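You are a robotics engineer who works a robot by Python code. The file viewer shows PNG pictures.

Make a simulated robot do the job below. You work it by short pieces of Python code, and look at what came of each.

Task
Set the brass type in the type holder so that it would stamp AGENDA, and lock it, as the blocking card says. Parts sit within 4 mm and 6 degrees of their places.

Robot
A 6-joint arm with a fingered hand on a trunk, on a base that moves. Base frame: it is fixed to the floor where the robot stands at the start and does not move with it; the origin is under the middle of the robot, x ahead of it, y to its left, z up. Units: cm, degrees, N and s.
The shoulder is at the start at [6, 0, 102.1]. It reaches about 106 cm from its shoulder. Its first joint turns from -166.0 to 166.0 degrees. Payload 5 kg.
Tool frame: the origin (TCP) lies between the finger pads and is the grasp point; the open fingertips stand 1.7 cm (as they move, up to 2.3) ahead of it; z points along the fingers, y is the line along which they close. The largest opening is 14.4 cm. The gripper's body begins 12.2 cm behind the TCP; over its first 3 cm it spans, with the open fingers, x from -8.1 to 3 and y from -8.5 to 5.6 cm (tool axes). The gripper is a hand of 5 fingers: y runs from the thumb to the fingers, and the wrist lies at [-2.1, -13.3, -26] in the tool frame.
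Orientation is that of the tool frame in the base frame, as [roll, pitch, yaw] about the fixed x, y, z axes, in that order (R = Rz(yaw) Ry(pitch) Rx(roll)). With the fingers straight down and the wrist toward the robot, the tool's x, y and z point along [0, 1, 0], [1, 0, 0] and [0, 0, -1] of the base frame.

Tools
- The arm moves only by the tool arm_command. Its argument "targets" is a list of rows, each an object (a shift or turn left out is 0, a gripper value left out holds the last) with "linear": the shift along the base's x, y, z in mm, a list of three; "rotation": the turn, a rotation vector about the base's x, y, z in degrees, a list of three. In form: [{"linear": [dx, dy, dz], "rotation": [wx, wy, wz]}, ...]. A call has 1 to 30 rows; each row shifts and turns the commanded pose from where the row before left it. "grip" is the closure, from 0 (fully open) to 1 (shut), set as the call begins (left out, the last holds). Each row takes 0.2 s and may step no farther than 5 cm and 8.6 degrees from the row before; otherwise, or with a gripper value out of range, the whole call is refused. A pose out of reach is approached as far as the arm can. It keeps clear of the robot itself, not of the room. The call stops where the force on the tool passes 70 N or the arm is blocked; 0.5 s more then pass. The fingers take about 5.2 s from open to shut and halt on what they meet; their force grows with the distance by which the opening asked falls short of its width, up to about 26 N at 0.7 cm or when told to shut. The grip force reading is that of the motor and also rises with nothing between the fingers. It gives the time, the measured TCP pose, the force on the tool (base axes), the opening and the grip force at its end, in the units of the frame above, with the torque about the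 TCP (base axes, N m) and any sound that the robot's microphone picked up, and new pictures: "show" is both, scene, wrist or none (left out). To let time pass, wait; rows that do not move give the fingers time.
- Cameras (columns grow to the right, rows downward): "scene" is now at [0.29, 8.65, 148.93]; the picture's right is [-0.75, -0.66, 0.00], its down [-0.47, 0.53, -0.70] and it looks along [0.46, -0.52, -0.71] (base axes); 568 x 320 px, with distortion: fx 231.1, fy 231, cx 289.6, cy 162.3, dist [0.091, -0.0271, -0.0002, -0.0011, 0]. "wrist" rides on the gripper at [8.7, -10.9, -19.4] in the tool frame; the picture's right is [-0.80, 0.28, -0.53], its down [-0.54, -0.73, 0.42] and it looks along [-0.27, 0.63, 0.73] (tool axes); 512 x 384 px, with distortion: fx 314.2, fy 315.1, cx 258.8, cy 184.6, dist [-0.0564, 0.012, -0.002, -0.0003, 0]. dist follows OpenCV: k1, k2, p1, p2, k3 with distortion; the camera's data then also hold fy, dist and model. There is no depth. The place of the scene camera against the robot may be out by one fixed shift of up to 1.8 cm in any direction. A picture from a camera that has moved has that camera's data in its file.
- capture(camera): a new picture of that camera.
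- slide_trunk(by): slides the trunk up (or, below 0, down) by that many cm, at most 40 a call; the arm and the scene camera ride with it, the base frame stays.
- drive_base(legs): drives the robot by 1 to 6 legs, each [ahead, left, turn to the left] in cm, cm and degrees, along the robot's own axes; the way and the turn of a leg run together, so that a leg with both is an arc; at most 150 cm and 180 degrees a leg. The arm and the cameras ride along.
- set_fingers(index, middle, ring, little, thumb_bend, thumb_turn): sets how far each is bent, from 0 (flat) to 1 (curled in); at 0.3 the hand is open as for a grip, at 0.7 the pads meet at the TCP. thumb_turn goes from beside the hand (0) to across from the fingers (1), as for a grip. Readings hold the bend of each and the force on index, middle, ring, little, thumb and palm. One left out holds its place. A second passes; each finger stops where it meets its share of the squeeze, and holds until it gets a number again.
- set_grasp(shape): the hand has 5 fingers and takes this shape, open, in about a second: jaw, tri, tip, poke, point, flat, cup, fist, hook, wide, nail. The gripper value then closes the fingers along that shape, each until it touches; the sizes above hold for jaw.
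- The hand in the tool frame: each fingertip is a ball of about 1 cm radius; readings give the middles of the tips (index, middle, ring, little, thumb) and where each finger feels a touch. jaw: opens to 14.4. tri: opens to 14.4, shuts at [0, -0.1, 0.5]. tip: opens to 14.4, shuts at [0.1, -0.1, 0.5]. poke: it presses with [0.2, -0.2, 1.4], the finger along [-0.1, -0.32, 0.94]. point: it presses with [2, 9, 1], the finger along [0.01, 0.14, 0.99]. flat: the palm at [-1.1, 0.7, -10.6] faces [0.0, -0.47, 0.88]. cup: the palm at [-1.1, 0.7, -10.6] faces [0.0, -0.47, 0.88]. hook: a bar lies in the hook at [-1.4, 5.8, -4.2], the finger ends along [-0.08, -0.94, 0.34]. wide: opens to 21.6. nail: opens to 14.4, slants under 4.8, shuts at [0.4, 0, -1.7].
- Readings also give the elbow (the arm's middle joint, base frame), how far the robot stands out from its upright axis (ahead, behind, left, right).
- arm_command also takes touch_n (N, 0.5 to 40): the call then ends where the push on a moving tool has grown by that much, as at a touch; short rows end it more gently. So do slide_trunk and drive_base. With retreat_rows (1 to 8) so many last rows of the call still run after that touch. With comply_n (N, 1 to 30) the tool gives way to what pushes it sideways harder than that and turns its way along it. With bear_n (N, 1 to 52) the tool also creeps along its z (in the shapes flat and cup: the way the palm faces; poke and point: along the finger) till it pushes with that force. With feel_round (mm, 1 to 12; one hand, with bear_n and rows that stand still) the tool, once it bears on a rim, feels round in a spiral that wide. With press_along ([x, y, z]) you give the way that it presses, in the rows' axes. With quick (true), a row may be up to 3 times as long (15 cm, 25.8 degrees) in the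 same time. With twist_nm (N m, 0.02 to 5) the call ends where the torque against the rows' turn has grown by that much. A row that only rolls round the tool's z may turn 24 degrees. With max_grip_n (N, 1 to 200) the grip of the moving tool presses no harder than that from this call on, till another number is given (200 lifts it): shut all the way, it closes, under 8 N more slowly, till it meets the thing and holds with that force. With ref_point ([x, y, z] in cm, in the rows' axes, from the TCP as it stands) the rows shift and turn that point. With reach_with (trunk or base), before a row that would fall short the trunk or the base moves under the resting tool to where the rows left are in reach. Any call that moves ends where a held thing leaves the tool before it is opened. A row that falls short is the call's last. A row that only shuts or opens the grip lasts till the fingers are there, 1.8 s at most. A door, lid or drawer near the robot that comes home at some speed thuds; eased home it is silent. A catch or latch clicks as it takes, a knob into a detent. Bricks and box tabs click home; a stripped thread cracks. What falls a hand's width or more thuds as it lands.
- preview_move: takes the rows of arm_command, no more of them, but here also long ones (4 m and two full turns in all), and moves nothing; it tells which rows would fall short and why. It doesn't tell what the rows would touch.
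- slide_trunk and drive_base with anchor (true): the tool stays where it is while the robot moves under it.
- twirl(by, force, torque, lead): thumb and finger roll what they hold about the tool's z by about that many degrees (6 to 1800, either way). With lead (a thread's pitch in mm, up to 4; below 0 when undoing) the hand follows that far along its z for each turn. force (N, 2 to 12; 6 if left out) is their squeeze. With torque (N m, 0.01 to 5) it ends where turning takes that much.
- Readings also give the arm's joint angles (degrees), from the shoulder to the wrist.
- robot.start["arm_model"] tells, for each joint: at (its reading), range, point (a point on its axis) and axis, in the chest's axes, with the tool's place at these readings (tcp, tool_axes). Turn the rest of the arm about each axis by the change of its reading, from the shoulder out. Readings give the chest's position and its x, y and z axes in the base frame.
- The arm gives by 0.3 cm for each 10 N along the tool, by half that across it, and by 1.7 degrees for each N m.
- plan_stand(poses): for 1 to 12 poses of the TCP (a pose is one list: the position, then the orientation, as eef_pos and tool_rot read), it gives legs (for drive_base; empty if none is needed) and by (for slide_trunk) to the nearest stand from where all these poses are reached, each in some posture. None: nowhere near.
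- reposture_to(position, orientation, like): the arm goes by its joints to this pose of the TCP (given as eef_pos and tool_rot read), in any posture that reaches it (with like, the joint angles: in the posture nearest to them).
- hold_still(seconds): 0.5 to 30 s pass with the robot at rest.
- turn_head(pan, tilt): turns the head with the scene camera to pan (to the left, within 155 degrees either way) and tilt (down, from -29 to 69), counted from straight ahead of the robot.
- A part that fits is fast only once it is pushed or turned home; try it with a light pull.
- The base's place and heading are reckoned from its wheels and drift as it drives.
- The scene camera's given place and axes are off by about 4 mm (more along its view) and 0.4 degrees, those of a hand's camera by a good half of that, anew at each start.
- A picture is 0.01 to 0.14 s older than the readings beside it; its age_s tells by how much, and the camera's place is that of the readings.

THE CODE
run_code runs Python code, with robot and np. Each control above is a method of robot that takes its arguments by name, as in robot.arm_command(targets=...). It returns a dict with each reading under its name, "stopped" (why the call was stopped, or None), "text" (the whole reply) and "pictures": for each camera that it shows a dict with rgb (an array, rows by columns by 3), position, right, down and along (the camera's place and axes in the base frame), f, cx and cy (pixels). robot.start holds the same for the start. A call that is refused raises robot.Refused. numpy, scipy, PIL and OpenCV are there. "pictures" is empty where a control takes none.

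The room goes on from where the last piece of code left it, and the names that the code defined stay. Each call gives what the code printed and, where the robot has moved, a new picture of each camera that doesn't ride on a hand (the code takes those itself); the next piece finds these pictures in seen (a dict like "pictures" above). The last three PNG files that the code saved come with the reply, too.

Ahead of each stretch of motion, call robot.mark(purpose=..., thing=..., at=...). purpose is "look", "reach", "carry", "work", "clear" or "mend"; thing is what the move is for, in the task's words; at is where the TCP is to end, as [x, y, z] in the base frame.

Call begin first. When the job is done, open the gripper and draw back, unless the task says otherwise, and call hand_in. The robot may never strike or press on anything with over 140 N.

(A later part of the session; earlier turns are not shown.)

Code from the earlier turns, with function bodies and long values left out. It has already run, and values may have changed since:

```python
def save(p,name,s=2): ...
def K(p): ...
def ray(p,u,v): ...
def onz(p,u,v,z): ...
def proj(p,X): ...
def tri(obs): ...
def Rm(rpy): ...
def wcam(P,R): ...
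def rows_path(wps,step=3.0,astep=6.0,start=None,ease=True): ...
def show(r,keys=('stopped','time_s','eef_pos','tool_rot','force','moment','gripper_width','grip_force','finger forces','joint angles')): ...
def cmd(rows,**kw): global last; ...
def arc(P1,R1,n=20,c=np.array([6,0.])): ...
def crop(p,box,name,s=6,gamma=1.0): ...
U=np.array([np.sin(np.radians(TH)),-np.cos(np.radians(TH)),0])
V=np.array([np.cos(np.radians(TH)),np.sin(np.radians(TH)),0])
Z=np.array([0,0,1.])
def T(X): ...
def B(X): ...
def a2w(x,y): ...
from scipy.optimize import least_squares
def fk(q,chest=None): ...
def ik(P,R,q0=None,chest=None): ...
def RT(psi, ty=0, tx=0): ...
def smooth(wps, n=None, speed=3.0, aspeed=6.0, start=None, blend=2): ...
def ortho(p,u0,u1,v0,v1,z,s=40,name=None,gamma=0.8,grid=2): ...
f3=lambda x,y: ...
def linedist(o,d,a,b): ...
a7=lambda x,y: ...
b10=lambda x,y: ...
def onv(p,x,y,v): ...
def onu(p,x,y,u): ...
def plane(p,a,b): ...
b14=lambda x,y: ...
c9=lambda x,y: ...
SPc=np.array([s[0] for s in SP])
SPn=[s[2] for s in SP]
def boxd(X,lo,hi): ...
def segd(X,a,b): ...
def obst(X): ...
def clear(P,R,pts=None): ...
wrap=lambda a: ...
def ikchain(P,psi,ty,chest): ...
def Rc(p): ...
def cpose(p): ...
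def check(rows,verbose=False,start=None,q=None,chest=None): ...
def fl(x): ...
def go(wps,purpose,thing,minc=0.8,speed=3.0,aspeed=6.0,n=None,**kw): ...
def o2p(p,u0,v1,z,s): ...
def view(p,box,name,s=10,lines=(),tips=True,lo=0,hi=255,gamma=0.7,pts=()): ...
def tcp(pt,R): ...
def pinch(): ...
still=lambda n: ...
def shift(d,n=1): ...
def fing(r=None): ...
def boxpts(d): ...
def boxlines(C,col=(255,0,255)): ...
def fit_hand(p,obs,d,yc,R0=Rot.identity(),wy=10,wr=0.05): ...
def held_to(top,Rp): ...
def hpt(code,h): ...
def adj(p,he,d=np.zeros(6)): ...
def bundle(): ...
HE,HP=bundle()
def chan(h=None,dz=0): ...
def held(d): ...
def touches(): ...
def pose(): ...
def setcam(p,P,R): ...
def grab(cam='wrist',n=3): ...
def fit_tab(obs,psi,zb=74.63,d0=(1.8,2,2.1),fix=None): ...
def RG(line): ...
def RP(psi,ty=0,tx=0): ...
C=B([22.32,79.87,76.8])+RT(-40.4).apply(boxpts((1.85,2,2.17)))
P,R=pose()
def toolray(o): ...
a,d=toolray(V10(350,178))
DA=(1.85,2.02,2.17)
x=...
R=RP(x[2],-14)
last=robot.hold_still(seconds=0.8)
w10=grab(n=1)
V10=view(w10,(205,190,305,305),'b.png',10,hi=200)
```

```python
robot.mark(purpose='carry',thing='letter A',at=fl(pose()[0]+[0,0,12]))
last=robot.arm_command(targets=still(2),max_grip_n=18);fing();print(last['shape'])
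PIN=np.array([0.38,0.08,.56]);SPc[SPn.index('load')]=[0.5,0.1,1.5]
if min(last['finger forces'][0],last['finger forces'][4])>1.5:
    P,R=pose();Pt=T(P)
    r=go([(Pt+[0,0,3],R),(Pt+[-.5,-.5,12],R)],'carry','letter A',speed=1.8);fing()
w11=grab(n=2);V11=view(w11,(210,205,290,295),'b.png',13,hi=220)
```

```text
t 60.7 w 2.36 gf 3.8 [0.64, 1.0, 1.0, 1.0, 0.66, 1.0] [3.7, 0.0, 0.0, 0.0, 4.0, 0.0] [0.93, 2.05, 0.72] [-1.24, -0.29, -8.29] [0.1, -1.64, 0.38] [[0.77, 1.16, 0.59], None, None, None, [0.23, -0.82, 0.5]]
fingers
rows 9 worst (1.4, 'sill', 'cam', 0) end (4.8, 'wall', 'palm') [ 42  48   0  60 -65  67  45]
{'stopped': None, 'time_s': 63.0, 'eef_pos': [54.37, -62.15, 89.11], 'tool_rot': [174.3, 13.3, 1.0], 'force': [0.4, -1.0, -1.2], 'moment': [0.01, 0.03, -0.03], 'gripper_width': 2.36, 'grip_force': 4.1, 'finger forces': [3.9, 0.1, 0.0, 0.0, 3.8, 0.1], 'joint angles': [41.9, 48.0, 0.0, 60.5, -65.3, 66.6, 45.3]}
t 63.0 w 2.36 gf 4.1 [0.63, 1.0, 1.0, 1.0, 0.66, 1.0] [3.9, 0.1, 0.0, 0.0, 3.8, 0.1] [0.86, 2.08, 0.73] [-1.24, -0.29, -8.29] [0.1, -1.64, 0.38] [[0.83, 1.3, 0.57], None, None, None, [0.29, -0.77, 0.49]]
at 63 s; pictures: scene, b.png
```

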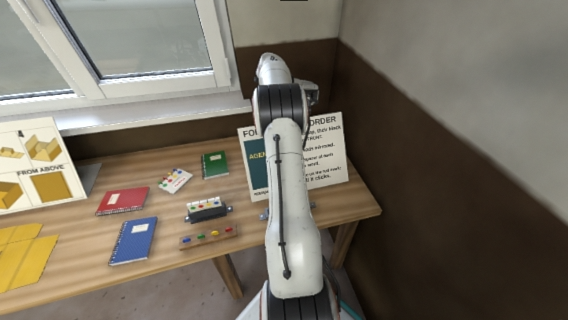

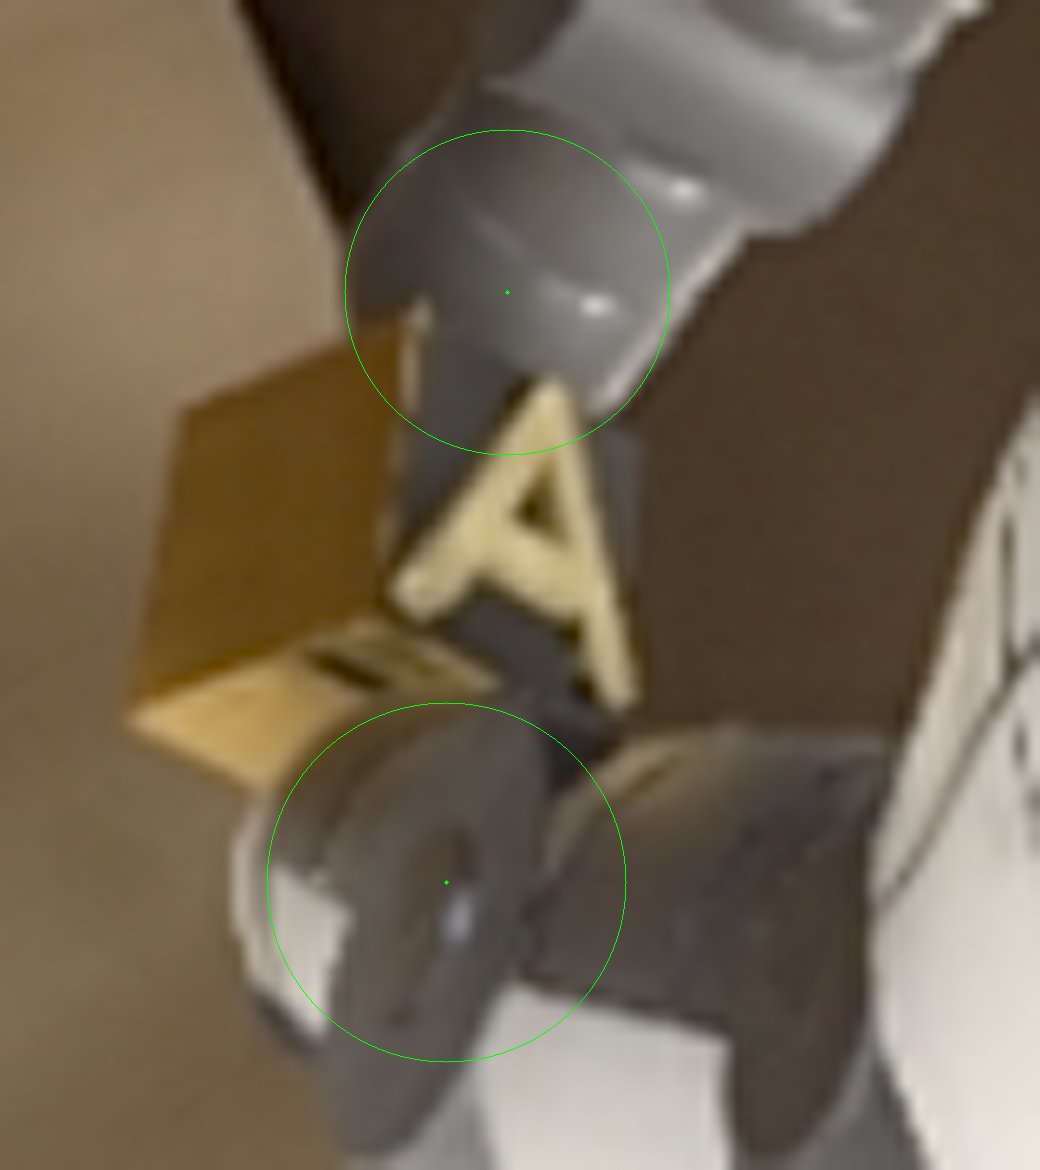

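```python
LINE=(0.85,3.7,0.25);PIN=np.array([0.45,0.2,.53])
R0h=pose()[1].inv()*RT(-40.9)
hp,hR,C=fit_hand(w11,{0:V11(428,300),1:V11(645,432),2:V11(622,735),3:V11(378,617),7:V11(125,720),4:V11(180,408)},DA,0.25,R0h)
PC={'D':(2.8,75.7,-84),'N':(7.85,80.05,-51),'E':(-.63,71.66,-98),'G':(-1.9,74.98,-109),'A2':(20.05,74.7,-37),'S2':(15.3,73.92,-40),'W':(11.7,75.77,-42)}
best={}
for k,(u,v,az) in PC.items():
    out=[]
    for ty in range(-40,21,2):
        R=RP(az,ty,2);c=clear(B(tcp([u,v,76.45],R)),R);out.append((c[0],ty,c[1],c[2]))
    out.sort(reverse=True);best[k]=out[0][1];print(k,out[:4])
places={'A1':(-.5,0),'D':(1.,-180),'N':(2.6,-180),'E':(4.2,-180),'G':(6,0),'A2':(8,-180),'S2':(9.7,-180),'W':(11.2,-180)};best['A1']=-14
def ikc(p,psi,ty,chest):
    q=np.array([30,10,0,100,-50,80,50.])
    for s in np.linspace(-70,psi,5): R=RP(s,ty);q[3]=abs(q[3]);q,e=ik(B(tcp(p,R)),R,q,chest)
    return q.round().astype(int),round(e,1)
for du,dv,dz in[(0,0,0),(0,-5,0),(0,-5,-16),(0,-7,-14)]:
    ch=np.array([0,0,102.])+du*U+dv*V+dz*Z;print('--',du,dv,dz)
    for k in places:
        print(k,ikc([*PC[k][:2],76.4],PC[k][2],best[k],ch) if k in PC else '','|',ikc([places[k][0],41.7,77.4],places[k][1],best[k],ch))
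```

```text
in hand [ 0.62  0.29 -0.11  2.38 -2.19  3.27] res [-0.3 -0.1  0.2 -0.2 -0.3  0.4  0.3 -0.   0.2 -0.2 -0.   0.2  0.   0.1
 -0.1  0.2]
D [(2.3, 6, 'sill', 'cam'), (1.8, 4, 'sill', 'cam'), (1.7, 8, 'card', 'flange'), (1.5, 2, 'sill', 'cam')]
N [(2.2, 2, 'card', 'wrist'), (1.8, 4, 'card', 'wrist'), (1.8, 0, 'sill', 'cam'), (1.3, 6, 'card', 'wrist')]
E [(-0.5, -6, 'strut', 'curl'), (-0.7, -8, 'sill', 'cam'), (-0.8, -4, 'strut', 'curl'), (-1.0, 18, 'card', 'palm')]
G [(1.9, 6, 'strut', 'palm'), (1.6, 8, 'strut', 'palm'), (1.3, 10, 'strut', 'palm'), (1.3, 4, 'wall', 'cam')]
A2 [(2.4, -40, 'card', 'wrist'), (2.0, -38, 'card', 'wrist'), (1.5, -36, 'card', 'wrist'), (1.1, -34, 'card', 'wrist')]
S2 [(2.8, -40, 'card', 'wrist'), (2.3, -38, 'card', 'wrist'), (1.9, -36, 'card', 'wrist'), (1.5, -34, 'card', 'wrist')]
W [(1.8, -22, 'card', 'wrist'), (1.5, -20, 'card', 'wrist'), (1.5, -24, 'sill', 'cam'), (1.2, -18, 'card', 'wrist')]
-- 0 0 0
A1  | (array([  22,   -5,    0,  160, -125,   34,  121]), np.float64(0.0))
D (array([ 26,  53,   0,  68, -67,  84, 102]), np.float64(0.0)) | (array([ 36,  31,   0, 106, -29,  99, 161]), np.float64(0.0))
N (array([ 33,  49,   0,  76, -66,  54,  85]), np.float64(0.0)) | (array([ 40,  31,   0, 106, -28, 100, 155]), np.float64(0.0))
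E (array([ 24,  65,   0,  47, -72, 117,  84]), np.float64(0.0)) | (array([ 45,  32,   0, 104, -28, 103, 145]), np.float64(0.0))
G (array([ 23,  68,   0,  40, -72, 118,  99]), np.float64(0.0)) | (array([  61,   -4,    0,  156, -240,   20,  220]), np.float64(0.0))
A2 (array([ 34,  59,   0,  68, -93,  77,  53]), np.float64(0.0)) | (array([ 62,  46,   0,  90, -33, 129,  98]), np.float64(0.0))
S2 (array([ 30,  60,   0,  66, -91,  84,  51]), np.float64(0.0)) | (array([ 63,  47,   0,  88, -36, 131,  96]), np.float64(0.0))
W (array([ 31,  52,   0,  73, -79,  70,  65]), np.float64(0.0)) | (array([ 59,  40,   0,  95, -33, 117, 118]), np.float64(0.0))
-- 0 -5 0
A1  | (array([  24,    2,    0,  152, -126,   32,  120]), np.float64(0.0))
D (array([ 26,  63,   0,  50, -68,  91,  93]), np.float64(0.0)) | (array([ 36,  37,   0,  96, -31, 105, 159]), np.float64(0.0))
N (array([ 33,  58,   0,  60, -63,  60,  76]), np.float64(0.0)) | (array([ 39,  37,   0,  95, -31, 106, 153]), np.float64(0.0))
E (array([ 24,  84,   0,  12, -87, 138,  62]), np.float64(0.9)) | (array([ 44,  38,   0,  94, -30, 110, 143]), np.float64(0.0))
G (array([ 23,  84,   0,  12, -82, 132,  83]), np.float64(1.8)) | (array([  57,    3,    0,  149, -233,   17,  219]), np.float64(0.0))
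A2 (array([ 34,  69,   0,  49, -90,  81,  42]), np.float64(0.0)) | (array([ 60,  52,   0,  79, -37, 138,  95]), np.float64(0.0))
S2 (array([ 30, 107,   0, -23, -96, 109,   3]), np.float64(0.0)) | (array([ 61,  53,   0,  77, -40, 140,  93]), np.float64(0.0))
W (array([ 31,  61,   0,  56, -77,  75,  56]), np.float64(0.0)) | (array([ 57,  46,   0,  84, -36, 124, 116]), np.float64(0.0))
-- 0 -5 -16
A1  | (array([ 24, -24,   0, 145, -64,  36,  49]), np.float64(0.0))
D (array([ 26,  56,   0,  41, -74, 108,  74]), np.float64(0.0)) | (array([ 36,  25,   0,  90, -47, 133, 144]), np.float64(0.0))
N (array([ 33,  49,   0,  53, -61,  74,  59]), np.float64(0.0)) | (array([ 39,  25,   0,  90, -47, 134, 138]), np.float64(0.0))
E (array([  24,   72,    0,   12, -105,  156,   39]), np.float64(2.1)) | (array([ 44,  26,   0,  88, -47, 138, 127]), np.float64(0.0))
G (array([ 23,  72,   0,  12, -96, 148,  64]), np.float64(3.0)) | (array([ 57, -21,   0, 141,  22,  27, -38]), np.float64(0.0))
A2 (array([ 34,  57,   0,  47, -89,  88,  27]), np.float64(0.0)) | (array([ 60,  37,   0,  80, -73, 180,  62]), np.float64(0.9))
S2 (array([ 30,  59,   0,  45, -91,  97,  25]), np.float64(0.0)) | (array([ 61,  38,   0,  79, -74, 180,  61]), np.float64(1.4))
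W (array([ 31,  52,   0,  50, -76,  86,  38]), np.float64(0.0)) | (array([ 57,  34,   0,  79, -59, 156,  94]), np.float64(0.0))
-- 0 -7 -14
A1  | (array([ 25, -18,   0, 144, -69,  32,  57]), np.float64(0.0))
D (array([ 26,  64,   0,  29, -76, 112,  70]), np.float64(0.0)) | (array([ 36,  29,   0,  87, -46, 131, 145]), np.float64(0.0))
N (array([ 33,  54,   0,  46, -61,  76,  57]), np.float64(0.0)) | (array([ 39,  29,   0,  86, -46, 133, 139]), np.float64(0.0))
E (array([ 24,  73,   0,  12, -99, 149,  47]), np.float64(3.3)) | (array([ 44,  30,   0,  85, -45, 136, 129]), np.float64(0.0))
G (array([ 23,  73,   0,  12, -91, 142,  70]), np.float64(4.2)) | (array([ 55, -15,   0, 140,  27,  22, -40]), np.float64(0.0))
A2 (array([ 34,  92,   0, -14, -93, 106,  -4]), np.float64(0.0)) | (array([ 59,  42,   0,  75, -72, 180,  63]), np.float64(0.8))
S2 (array([ 30,  89,   0, -10, -97, 112,  -3]), np.float64(0.0)) | (array([ 60,  42,   0,  75, -73, 180,  62]), np.float64(1.3))
W (array([ 31,  58,   0,  42, -76,  88,  36]), np.float64(0.0)) | (array([ 56,  38,   0,  75, -57, 155,  96]), np.float64(0.0))
at 63 s; pictures: none, as the robot has not moved
```

```python
robot.mark(purpose='look',thing='floor behind the robot',at=fl(pose()[0]))
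last=robot.turn_head(pan=150,tilt=62);sb=last['pictures']['scene'];fing()
ring=[(np.array([[r*np.cos(a),r*np.sin(a),0] for a in np.radians(np.arange(70,235,5))]),(0,255,255)) for r in(45,60)]
_=view(sb,(0,0,568,320),'a.png',2,lines=ring,tips=False)
```

```text
t 66.3 w 2.36 gf 4.1 [0.63, 1.0, 1.0, 1.0, 0.66, 1.0] [3.8, 0.1, 0.0, 0.0, 3.8, 0.0] [0.86, 2.08, 0.73] [-1.24, -0.29, -8.29] [0.1, -1.64, 0.38] [[0.75, 1.3, 0.55], None, None, None, [0.3, -0.77, 0.54]]
at 66 s; pictures: scene, a.png
```

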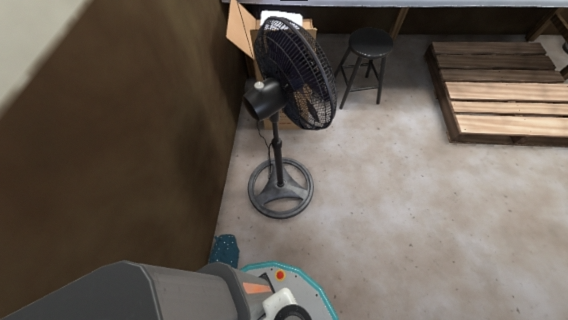

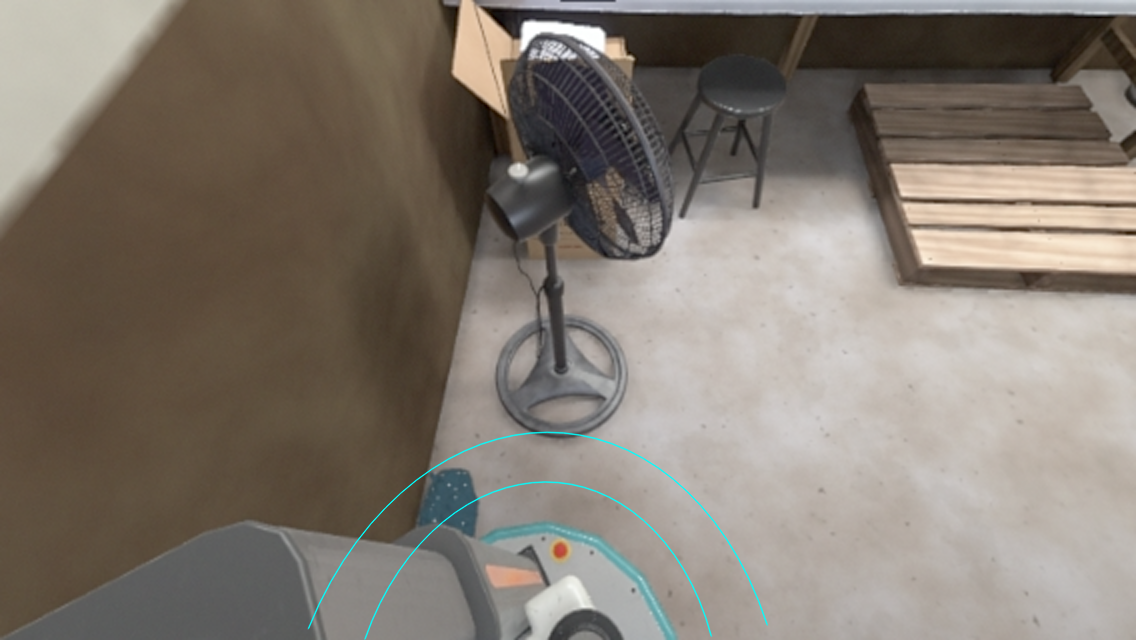

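```python
sb=grab('scene',4);VB=view(sb,(180,200,340,320),'a.png',8,tips=False);print(T(sb['position']))
for z in(0,15,30):print(z,[fl(T(onz(sb,x/2,y/2,z))[:2]) for x,y in[(435,470),(468,470),(479,505),(475,535),(420,522)]])
for z in(25,30):print('base',[fl(T(onz(sb,x/2,y/2,z))[:2]) for x,y in[(485,537),(550,522),(600,538),(645,580),(675,635)]])
for z in(85,100,115):print('fan',[fl(T(onz(sb,x/2,y/2,z))[:2]) for x,y in[(630,260),(515,238),(670,220)]])
```

```text
[ -9.22688549 -20.68547278 146.56      ]
0 [[36.01, -46.47], [26.1, -46.92], [21.1, -37.33], [20.86, -29.51], [37.1, -32.16]]
15 [[31.38, -43.83], [22.49, -44.23], [17.99, -35.63], [17.78, -28.61], [32.36, -30.98]]
30 [[26.75, -41.19], [18.87, -41.55], [14.89, -33.93], [14.7, -27.7], [27.61, -29.81]]
base [[13.32, -27.69], [-1.65, -31.63], [-13.74, -28.92], [-24.18, -21.18], [-30.38, -11.66]]
base [[12.39, -27.41], [-1.96, -31.18], [-13.56, -28.58], [-23.56, -21.16], [-29.51, -12.03]]
fan [[-14.89, -65.99], [4.32, -69.33], [-21.61, -74.69]]
fan [[-13.51, -54.95], [1.02, -57.48], [-18.59, -61.53]]
fan [[-12.13, -43.91], [-2.28, -45.63], [-15.58, -48.37]]
at 66 s; pictures: a.png
```

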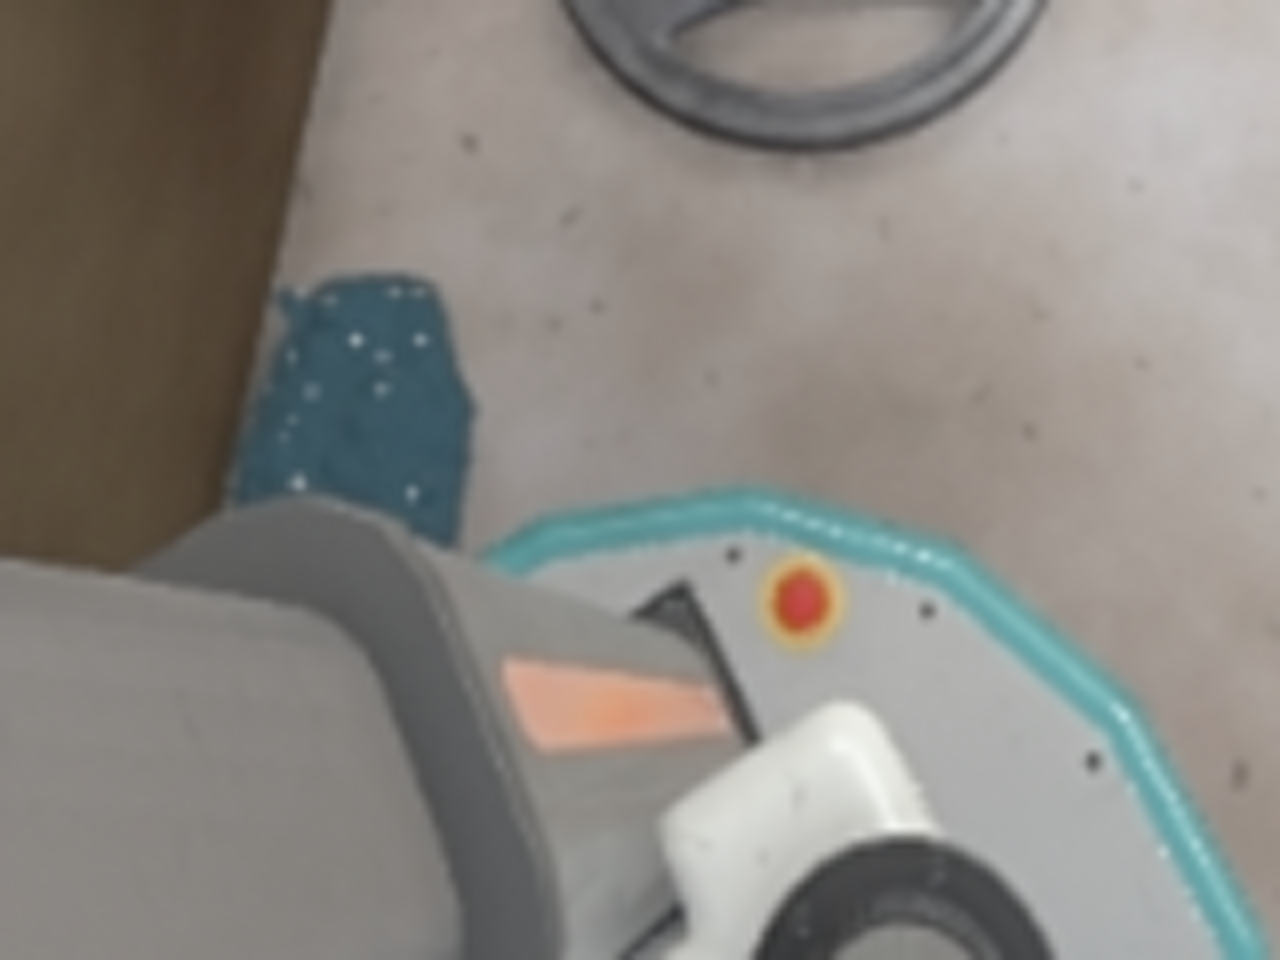

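```python
for nm,(pt,Rq),q0_ in[('A1',held_to((-.2,41.7,77.9),RT(0)),[27,-27,0,151,-49,28,28]),('G',(tcp((6,41.7,77.5),RP(0,6,2)),RP(0,6,2)),[60,-27,0,145,20,28,-38])]:
  for dz in(-19,-22,-25,-30,-36,-42):
    Pq=B(pt-[0,0,dz])
    print(nm,dz,robot.preview_move(targets=rows_path([(B([15,68,105]),RP(-34,-14)),(Pq+10*V,Rq),(Pq,Rq)],8,20))['text'].split('\n')[0][:110],ik(Pq,Rq,q0_)[0].round())
```

```text
A1 -19 would fall short: row 8 (row 8: joint 3 at its end (1 is at the shoulder); short by 2.2 cm and 0.0 degrees; no [ 27. -39.   0. 150. -49.  39.  29.]
A1 -22 would fall short: row 8 (row 8: the arm would meet the robot's body; short by 2.3 cm and 0.0 degrees; the last [ 27. -40.   0. 146. -46.  44.  23.]
A1 -25 would fall short: row 8 (row 8: the arm would meet the robot's body; short by 2.9 cm and 0.0 degrees; the last [ 27. -41.   0. 143. -45.  49.  17.]
A1 -30 would fall short: row 8 (row 8: the arm would meet the robot's body; short by 3.4 cm and 0.0 degrees; the last [ 27. -42.   0. 136. -43.  56.  10.]
A1 -36 would fall short: row 8 (row 8: the arm would meet the robot's body; short by 3.1 cm and 0.0 degrees; the last [ 27. -41.   0. 127. -43.  64.   3.]
A1 -42 would fall short: row 9 (row 9: the arm would meet the robot's body; short by 2.1 cm and 0.0 degrees; the last [ 27. -39.   0. 117. -44.  73.  -3.]
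G -19 would fall short: row 8 (row 8: the arm would meet the robot's body; short by 3.4 cm and 0.0 degrees; the last [ 60. -31.   0. 143.  13.  40. -38.]
G -22 would fall short: row 8 (row 8: the arm would meet the robot's body; short by 4.3 cm and 0.0 degrees; the last [ 60. -33.   0. 140.   9.  45. -36.]
G -25 would fall short: row 8 (row 8: the arm would meet the robot's body; short by 4.9 cm and 0.0 degrees; the last [ 60. -34.   0. 136.   6.  50. -35.]
G -30 would fall short: row 7, 8 (row 7: the arm would meet the robot's body; short by 0.6 cm and 0.0 degrees; the l [ 60. -34.   0. 129.   1.  58. -35.]
G -36 would fall short: row 7, 8 (row 7: the arm would meet the robot's body; short by 0.6 cm and 0.0 degrees; the l [ 60. -33.   0. 121.  -3.  68. -35.]
G -42 would fall short: row 8 (row 8: the arm would meet the robot's body; short by 4.3 cm and 0.0 degrees; the last [ 60. -31.   0. 111.  -7.  77. -36.]
at 66 s; pictures: scene
```

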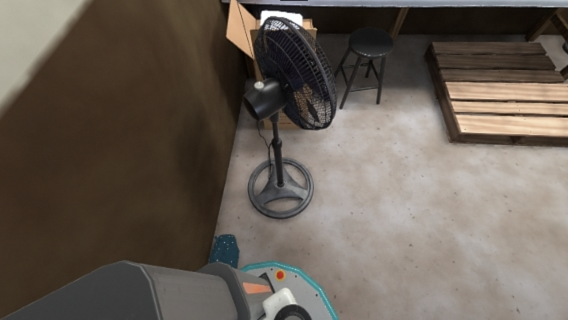

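```python
for du,dv in[(-5,-5),(-8,-5),(-7,-6.5),(-14,-5)]:
  print('---',du,dv)
  for nm,(pt,Rq),q0_ in[('A1',held_to((-.2,41.7,77.9),RT(0)),[27,-27,0,151,-49,28,28]),('G',(tcp((6,41.7,77.5),RP(0,6,2)),RP(0,6,2)),[60,-27,0,145,20,28,-38])]:
    for dz in(-12,-17,-22):
      Pq=B(pt-[du,dv,dz])
      print(nm,dz,robot.preview_move(targets=rows_path([(B([15,68,105]),RP(-34,-14)),(Pq+10*V,Rq),(Pq,Rq)],8,20))['text'].split('\n')[0][:90],ik(Pq,Rq,q0_)[0].round())
  for k,ty in(('E',0),('G',5),('D',4),('A2',-36),('S2',-36)):
      o=[]
      for R in(RT(PC[k][2],ty,-1),RP(PC[k][2],ty,2)):
          q,e=ik(B(tcp([*PC[k][:2],76.4],R)),R,[26,53,0,68,-67,84,90],np.array([0,0,102.])+du*U+dv*V);o.append((q.round().astype(int).tolist(),round(float(e),1)))
      print('  pick',k,o)
```

```text
--- -5 -5
A1 -12 would fall short: row 8 (row 8: joint 3 at its end (1 is at the shoulder); short by 1.4 cm [ 39. -21.   0. 149. -63.  16.  50.]
A1 -17 would fall short: row 8 (row 8: the arm would meet the robot's body; short by 1.2 cm and 0 [ 39. -26.   0. 145. -42.  24.  24.]
A1 -22 would fall short: row 7 (row 7: the arm would meet the robot's body; short by 3.1 cm and 0 [ 39. -30.   0. 140. -35.  32.  11.]
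G -12 every row is in reach [ 64. -12.   0. 139.  36.  27. -58.]
G -17 every row is in reach [ 64. -17.   0. 136.  23.  35. -48.]
G -22 every row is in reach [ 64. -20.   0. 131.  15.  43. -44.]
  pick E [([28, 60, 0, 55, -66, 93, 88], 0.0), ([28, 69, 0, 39, -71, 112, 85], 0.0)]
  pick G [([27, 71, 0, 34, -71, 108, 88], 0.0), ([28, 83, 0, 12, -79, 129, 80], 1.3)]
  pick D [([31, 57, 0, 61, -64, 74, 87], 0.0), ([31, 64, 0, 48, -66, 91, 87], 0.0)]
  pick A2 [([41, 64, 0, 52, -76, 66, 30], 0.0), ([39, 68, 0, 48, -85, 76, 41], 0.0)]
  pick S2 [([37, 64, 0, 53, -78, 72, 32], 0.0), ([35, 68, 0, 47, -86, 82, 41], 0.0)]
--- -8 -5
A1 -12 would fall short: row 8 (row 8: joint 3 at its end (1 is at the shoulder); short by 1.1 cm [ 46. -20.   0. 149. -53.  11.  38.]
A1 -17 would fall short: row 8 (row 8: the arm would meet the robot's body; short by 0.3 cm and 0 [ 46. -26.   0. 145. -30.  20.  10.]
A1 -22 would fall short: row 7 (row 7: the arm would meet the robot's body; short by 2.3 cm and 0 [ 46. -29.   0. 140. -25.  29.  -1.]
G -12 every row is in reach [ 69.  -9.   0. 137.  38.  29. -65.]
G -17 every row is in reach [ 69. -14.   0. 133.  26.  37. -56.]
G -22 every row is in reach [ 69. -17.   0. 128.  18.  45. -51.]
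  pick E [([30, 59, 0, 56, -66, 91, 87], 0.0), ([31, 68, 0, 40, -70, 109, 85], 0.0)]
  pick G [([29, 70, 0, 36, -70, 106, 88], 0.0), ([30, 83, 0, 12, -79, 127, 80], 1.1)]
  pick D [([34, 57, 0, 61, -64, 72, 86], 0.0), ([33, 64, 0, 48, -66, 89, 86], 0.0)]
  pick A2 [([43, 65, 0, 50, -76, 64, 28], 0.0), ([41, 69, 0, 46, -85, 74, 40], 0.0)]
  pick S2 [([39, 64, 0, 52, -77, 70, 31], 0.0), ([37, 69, 0, 47, -85, 80, 41], 0.0)]
--- -7 -6.5
A1 -12 every row is in reach [ 43. -18.   0. 147. -61.  13.  47.]
A1 -17 every row is in reach [ 43. -23.   0. 143. -37.  20.  18.]
A1 -22 would fall short: row 7 (row 7: the arm would meet the robot's body; short by 1.1 cm and 0 [ 43. -27.   0. 138. -30.  29.   5.]
G -12 every row is in reach [ 66.  -8.   0. 136.  37.  27. -61.]
G -17 every row is in reach [ 66. -13.   0. 132.  25.  35. -51.]
G -22 every row is in reach [ 66. -16.   0. 127.  17.  43. -46.]
  pick E [([30, 63, 0, 50, -67, 95, 84], 0.0), ([30, 74, 0, 28, -74, 116, 78], 0.0)]
  pick G [([29, 80, 0, 18, -75, 116, 78], 0.0), ([29, 83, 0, 12, -78, 126, 81], 2.3)]
  pick D [([33, 60, 0, 55, -64, 75, 84], 0.0), ([32, 68, 0, 40, -67, 93, 82], 0.0)]
  pick A2 [([42, 69, 0, 43, -75, 67, 25], 0.0), ([40, 73, 0, 38, -84, 77, 35], 0.0)]
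  pick S2 [([38, 68, 0, 45, -76, 73, 28], 0.0), ([36, 73, 0, 39, -85, 83, 36], 0.0)]
--- -14 -5
A1 -12 every row is in reach [ 58. -16.   0. 146.  14.   6. -34.]
A1 -17 every row is in reach [ 58. -22.   0. 142.   1.  16. -27.]
A1 -22 would fall short: row 7 (row 7: the arm would meet the robot's body; short by 0.3 cm and 0 [ 58. -25.   0. 137.  -3.  26. -28.]
G -12 every row is in reach [ 76.  -3.   0. 131.  40.  35. -75.]
G -17 every row is in reach [ 76.  -7.   0. 127.  30.  41. -67.]
G -22 every row is in reach [ 76. -11.   0. 123.  22.  48. -62.]
  pick E [([35, 59, 0, 56, -65, 88, 85], 0.0), ([35, 68, 0, 41, -70, 105, 83], 0.0)]
  pick G [([34, 70, 0, 37, -69, 101, 87], 0.0), ([34, 83, 0, 12, -78, 124, 78], 1.0)]
  pick D [([39, 57, 0, 60, -63, 69, 83], 0.0), ([38, 64, 0, 47, -65, 85, 83], 0.0)]
  pick A2 [([48, 69, 0, 44, -73, 62, 23], 0.0), ([46, 72, 0, 40, -83, 71, 36], 0.0)]
  pick S2 [([44, 66, 0, 48, -76, 67, 28], 0.0), ([42, 70, 0, 43, -85, 77, 38], 0.0)]
at 66 s; pictures: scene
```

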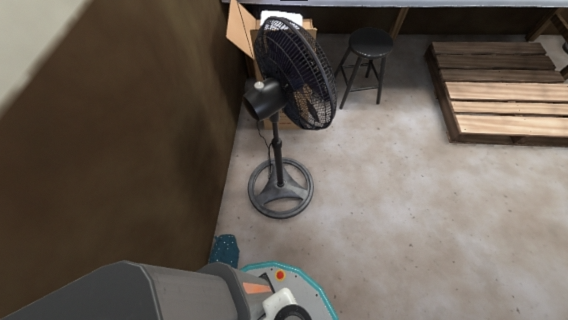

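```python
pt,Rq=held_to((-.2,41.7,82),RT(0))
robot.mark(purpose='carry',thing='letter A',at=fl(B(pt)))
last=robot.turn_head(pan=-50,tilt=48)
R=pose()[1]
r=go([((21,78,98),R),((18,71,103),RP(-32,-14)),((13,61,102.5),RP(-16,-14)),(pt+[8,9,18],Rq)],'carry','letter A',speed=3.0,aspeed=4)
if r:
    fing();robot.mark(purpose='carry',thing='letter A',at=fl(B(pt)))
    d=B([-8,-9,0]);last=robot.drive_base(legs=[[float(d[0]),float(d[1]),0]]);show(last);fing();print(last['robot x, y, heading'],T(pose()[0]))
```

```text
rows 17 worst (2.5, 'card', 'load', 9) end (10.6, 'card', 'idx') [ 44 -22   0 134 -28  28   5]
{'stopped': None, 'time_s': 74.2, 'eef_pos': [37.31, -34.54, 100.03], 'tool_rot': [172.9, 11.6, 45.1], 'force': [0.5, 0.0, -0.8], 'moment': [0.03, 0.02, 0.0], 'gripper_width': 2.36, 'grip_force': 4.3, 'finger forces': [3.9, 0.1, 0.1, 0.1, 4.0, 0.0], 'joint angles': [44.2, -21.4, 0.0, 134.3, -28.7, 27.8, 5.3]}
t 74.2 w 2.36 gf 4.3 [0.63, 1.0, 1.0, 1.0, 0.66, 1.0] [3.9, 0.1, 0.1, 0.1, 4.0, 0.0] [0.86, 2.08, 0.73] [-1.24, -0.29, -8.29] [0.1, -1.64, 0.38] [[0.72, 1.37, 0.59], None, None, None, [0.32, -0.71, 0.5]]
{'stopped': None, 'time_s': 75.7, 'eef_pos': [34.4, -23.44, 99.98], 'tool_rot': [172.9, 11.5, 45.1], 'force': [-0.9, 0.1, -0.8], 'moment': [0.0, 0.04, 0.05], 'gripper_width': 2.36, 'grip_force': 4.4, 'finger forces': [3.9, 0.0, 0.0, 0.0, 3.8, 0.1], 'joint angles': [44.2, -21.4, 0.0, 134.3, -28.8, 27.7, 5.4]}
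t 75.7 w 2.36 gf 4.4 [0.63, 1.0, 1.0, 1.0, 0.66, 1.0] [3.9, 0.0, 0.0, 0.0, 3.8, 0.1] [0.86, 2.08, 0.73] [-1.24, -0.29, -8.29] [0.1, -1.64, 0.38] [[0.75, 1.28, 0.57], None, None, None, [0.32, -0.72, 0.54]]
[-2.93, 11.06, -0.0] [ 0.66461678 41.55261596 99.95851901]
at 76 s; pictures: scene
```

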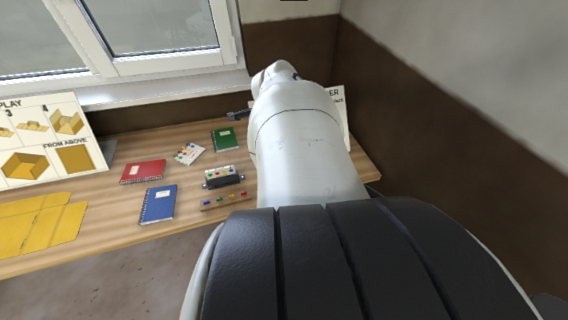

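```python
last=robot.slide_trunk(by=-18);show(last);fing()
w12=grab(n=4);crop(w12,(0,0,512,384),'w.png',3,0.8);print(T(held(DA)).round(2))
V12=view(w12,(150,205,300,320),'a.png',10,hi=220,lines=boxlines(held(DA))+chan(),tips=False);V12=view(w12,(150,205,300,320),'b.png',10,hi=200,tips=False)
```

```text
{'stopped': None, 'time_s': 78.4, 'eef_pos': [34.19, -23.41, 82.01], 'tool_rot': [172.9, 11.5, 45.1], 'force': [0.7, -0.8, -1.4], 'moment': [0.01, -0.01, 0.04], 'gripper_width': 2.36, 'grip_force': 4.0, 'finger forces': [3.8, 0.1, 0.0, 0.0, 3.8, 0.0], 'joint angles': [44.3, -21.5, 0.0, 134.3, -28.6, 27.8, 5.1]}
t 78.4 w 2.36 gf 4.0 [0.63, 1.0, 1.0, 1.0, 0.66, 1.0] [3.8, 0.1, 0.0, 0.0, 3.8, 0.0] [0.86, 2.08, 0.73] [-1.24, -0.29, -8.29] [0.1, -1.64, 0.38] [[0.86, 1.33, 0.65], None, None, None, [0.33, -0.64, 0.45]]
[[-0.76 42.87 82.06]
 [ 1.09 42.85 82.05]
 [ 1.07 40.83 82.06]
 [-0.78 40.85 82.06]
 [-0.76 42.86 79.89]
 [ 1.09 42.85 79.88]
 [ 1.07 40.83 79.89]
 [-0.78 40.84 79.89]]
at 78 s; pictures: scene, w.png, a.png, b.png
```

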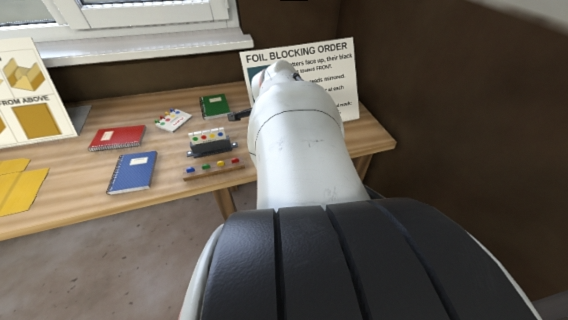

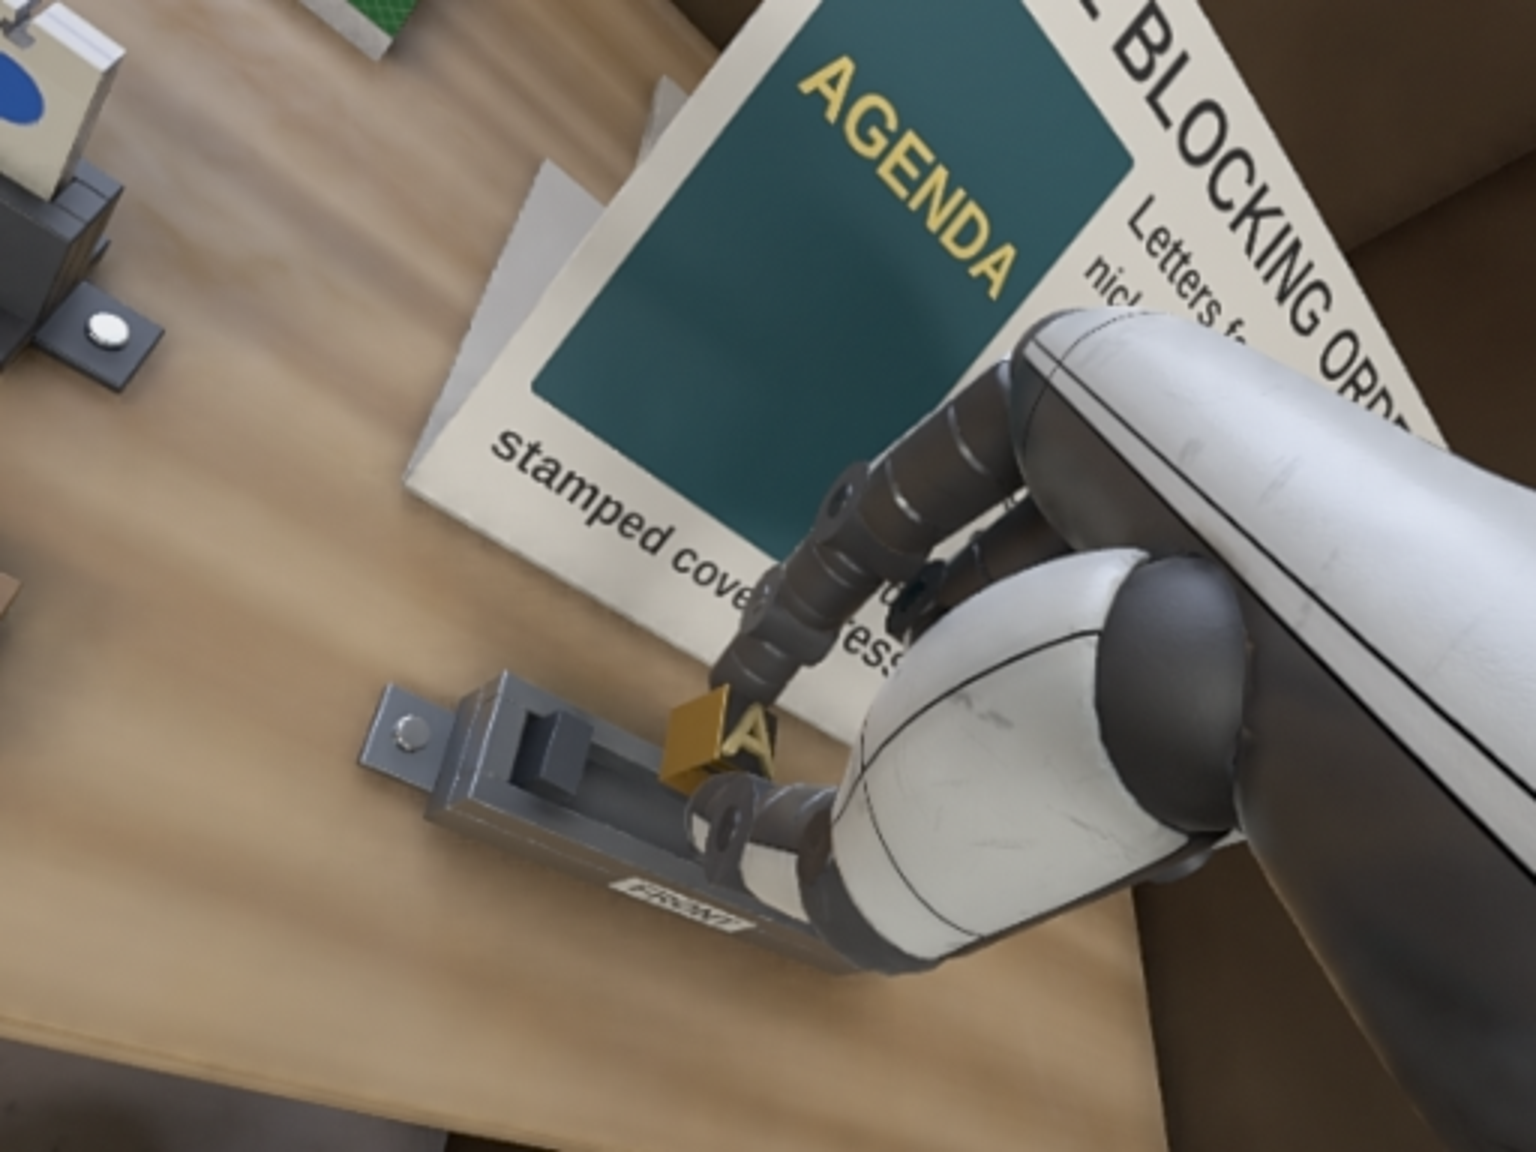

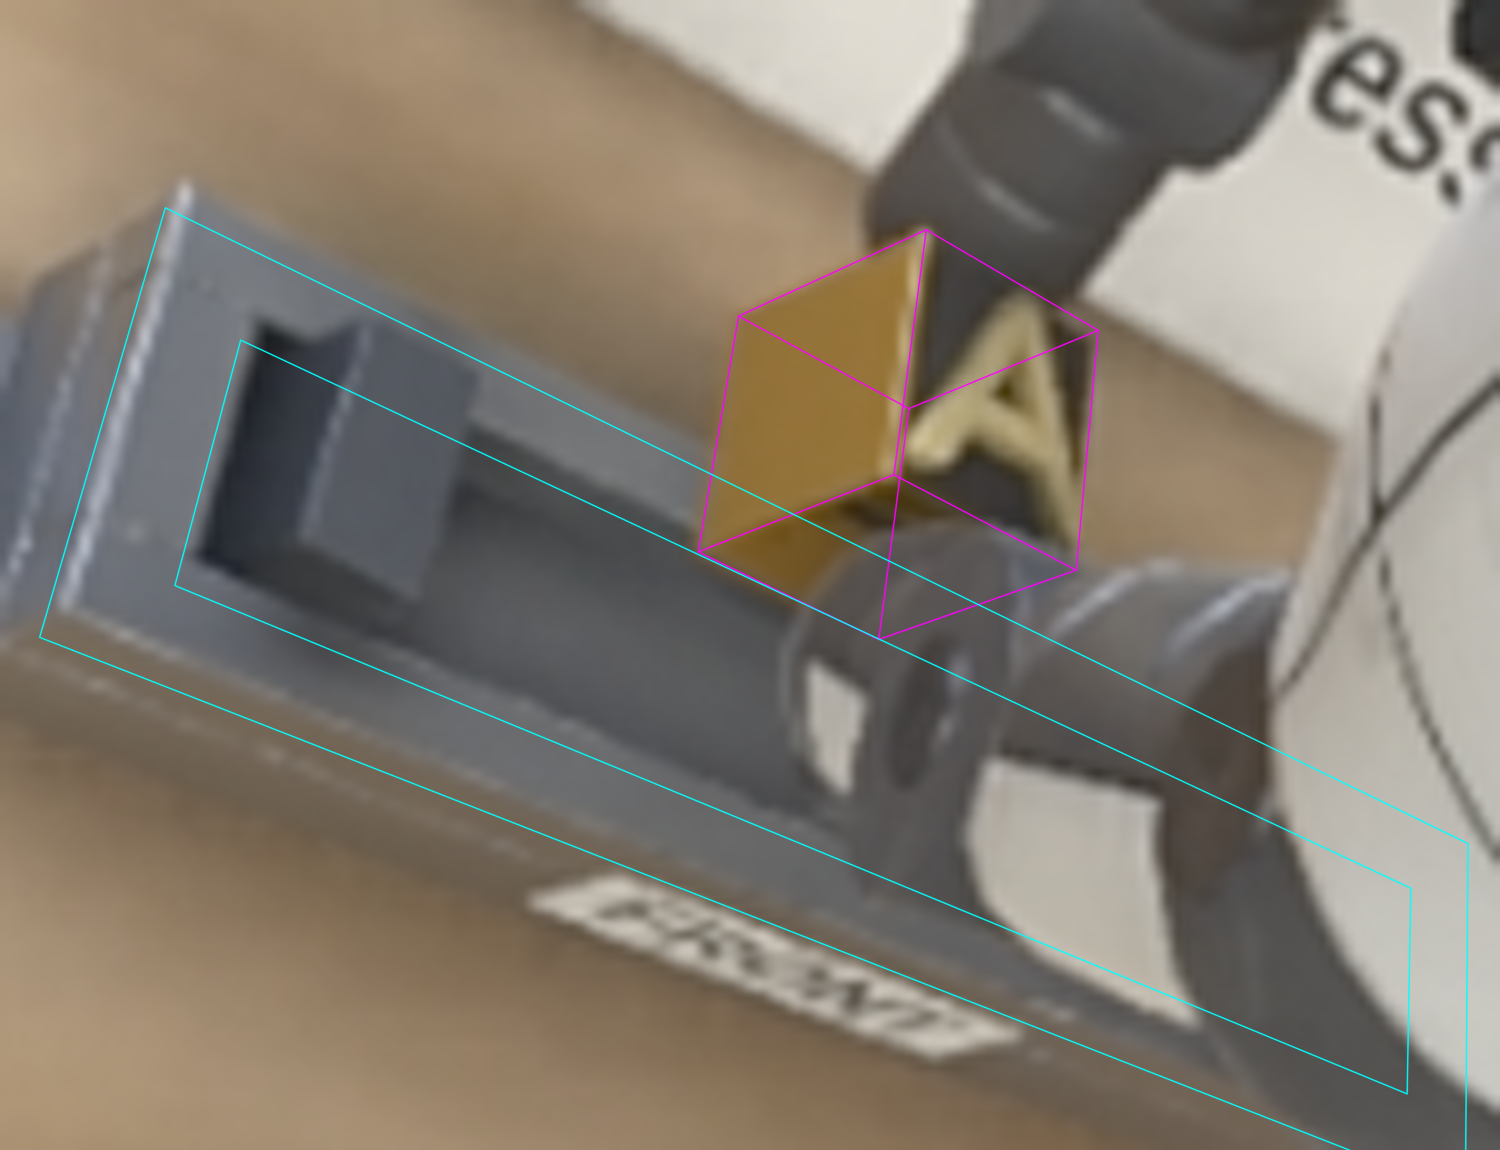

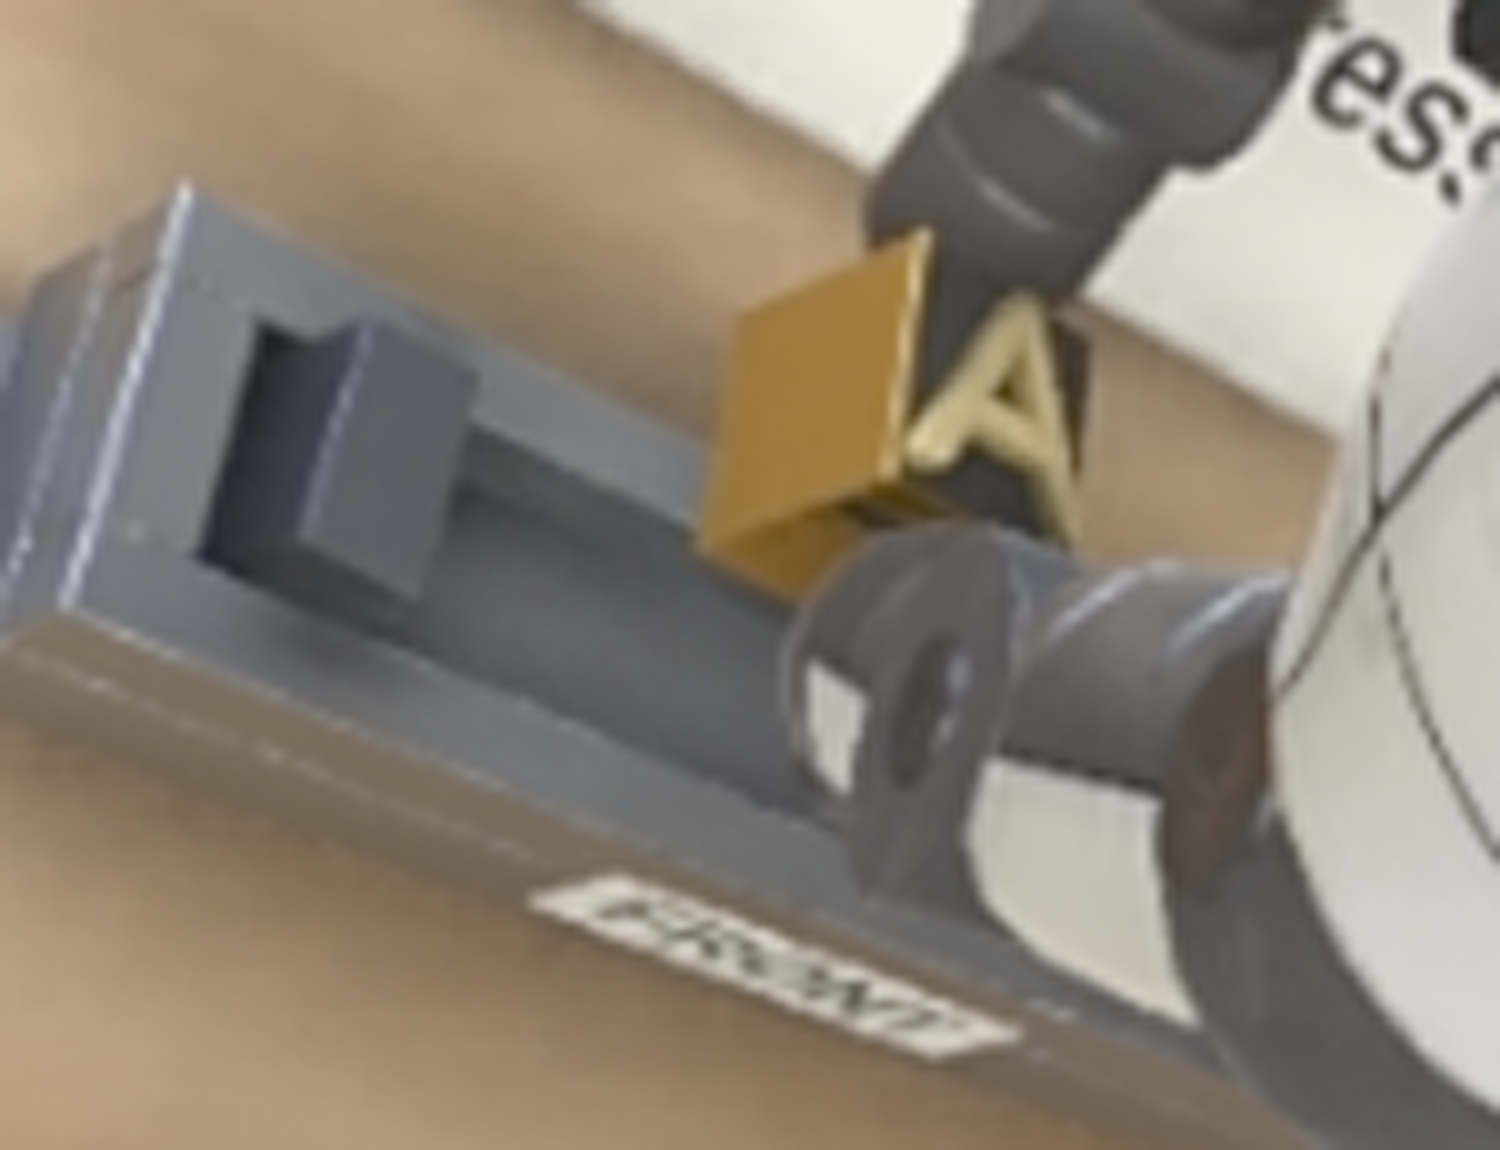

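```python
HP[7:]=[76.38,75.2,74.0];HP[4]=2.14
def fit_holder(obs,edges=()):
    def H(x): h=HP.copy();h[:3]+=x;return h
    def f(x):
        h=H(x);r=[proj(o[0],B(hpt(c,h)))[0]-o[1:] for c,o in obs]
        for c,o in edges:
            a,b=hpt('Li'+c,h),hpt('Ri'+c,h);X=T(onz(*o,a[2]));e=(b-a)/np.linalg.norm(b-a);r.append([12*np.cross(e,X-a)[2]])
        return np.concatenate(r+[x*[.3,.3,1]])
    s=least_squares(f,np.zeros(3));print('holder',H(s.x)[:3].round(2),'rms',np.sqrt(np.mean(s.fun**2)).round(2),'LiNit',hpt('LiNit',H(s.x)).round(2),'LiFit',hpt('LiFit',H(s.x)).round(2));return H(s.x)
h=fit_holder([('LoFot',V12(180,178)),('LoNot',V12(60,606)),('LiFit',V12(258,318)),('LiNit',V12(195,557)),('LoFob',V12(33,278))],[('Not',V12(640,850)),('Nit',V12(780,808)),('Fit',V12(690,528)),('Fot',V12(700,442)),('Not',V12(1200,1068))])
print([fl(T(onz(*V12(*xy),77.1))) for xy in[(365,315),(482,372),(418,598),(300,538)]])
vc=lambda h,u:h[1]+np.tan(np.radians(h[2]))*(u-h[0])
r=go([held_to((0.0,vc(h,0),79.0),RT(h[2]))],'carry','letter A',speed=1.2);fing();print(T(held(DA)).round(2)[[4,7]])
w13=grab(n=4);V13=view(w13,(170,205,300,305),'a.png',10,hi=220,lines=boxlines(held(DA))+chan(h),tips=False);V13=view(w13,(170,205,300,305),'b.png',10,hi=200,tips=False)
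```

```text
holder [ 4.420e+00  4.192e+01 -3.000e-02] rms 0.28 LiNit [-3.02 40.85 76.38] LiFit [-3.02 42.99 76.38]
[[-2.45, 43.03, 77.1], [-1.25, 43.03, 77.1], [-1.39, 40.95, 77.1], [-2.54, 41.02, 77.1]]
rows 5 worst (5.7, 'card', 'idx', 4) end (5.7, 'card', 'idx') [ 44 -19   0 137 -32  22  12]
{'stopped': None, 'time_s': 79.7, 'eef_pos': [34.32, -23.32, 78.83], 'tool_rot': [172.8, 11.5, 45.5], 'force': [0.3, -0.4, -0.6], 'moment': [0.02, 0.01, 0.03], 'gripper_width': 2.36, 'grip_force': 3.7, 'finger forces': [3.9, 0.1, 0.0, 0.1, 3.9, 0.0], 'joint angles': [44.4, -19.4, 0.0, 137.4, -31.3, 22.0, 11.0]}
t 79.7 w 2.36 gf 3.7 [0.63, 1.0, 1.0, 1.0, 0.66, 1.0] [3.9, 0.1, 0.0, 0.1, 3.9, 0.0] [0.86, 2.08, 0.73] [-1.24, -0.29, -8.29] [0.1, -1.64, 0.38] [[0.88, 1.34, 0.57], None, None, None, [0.3, -0.7, 0.51]]
[[-0.88 42.87 76.68]
 [-0.88 40.85 76.69]]
at 80 s; pictures: scene, a.png, b.png
```

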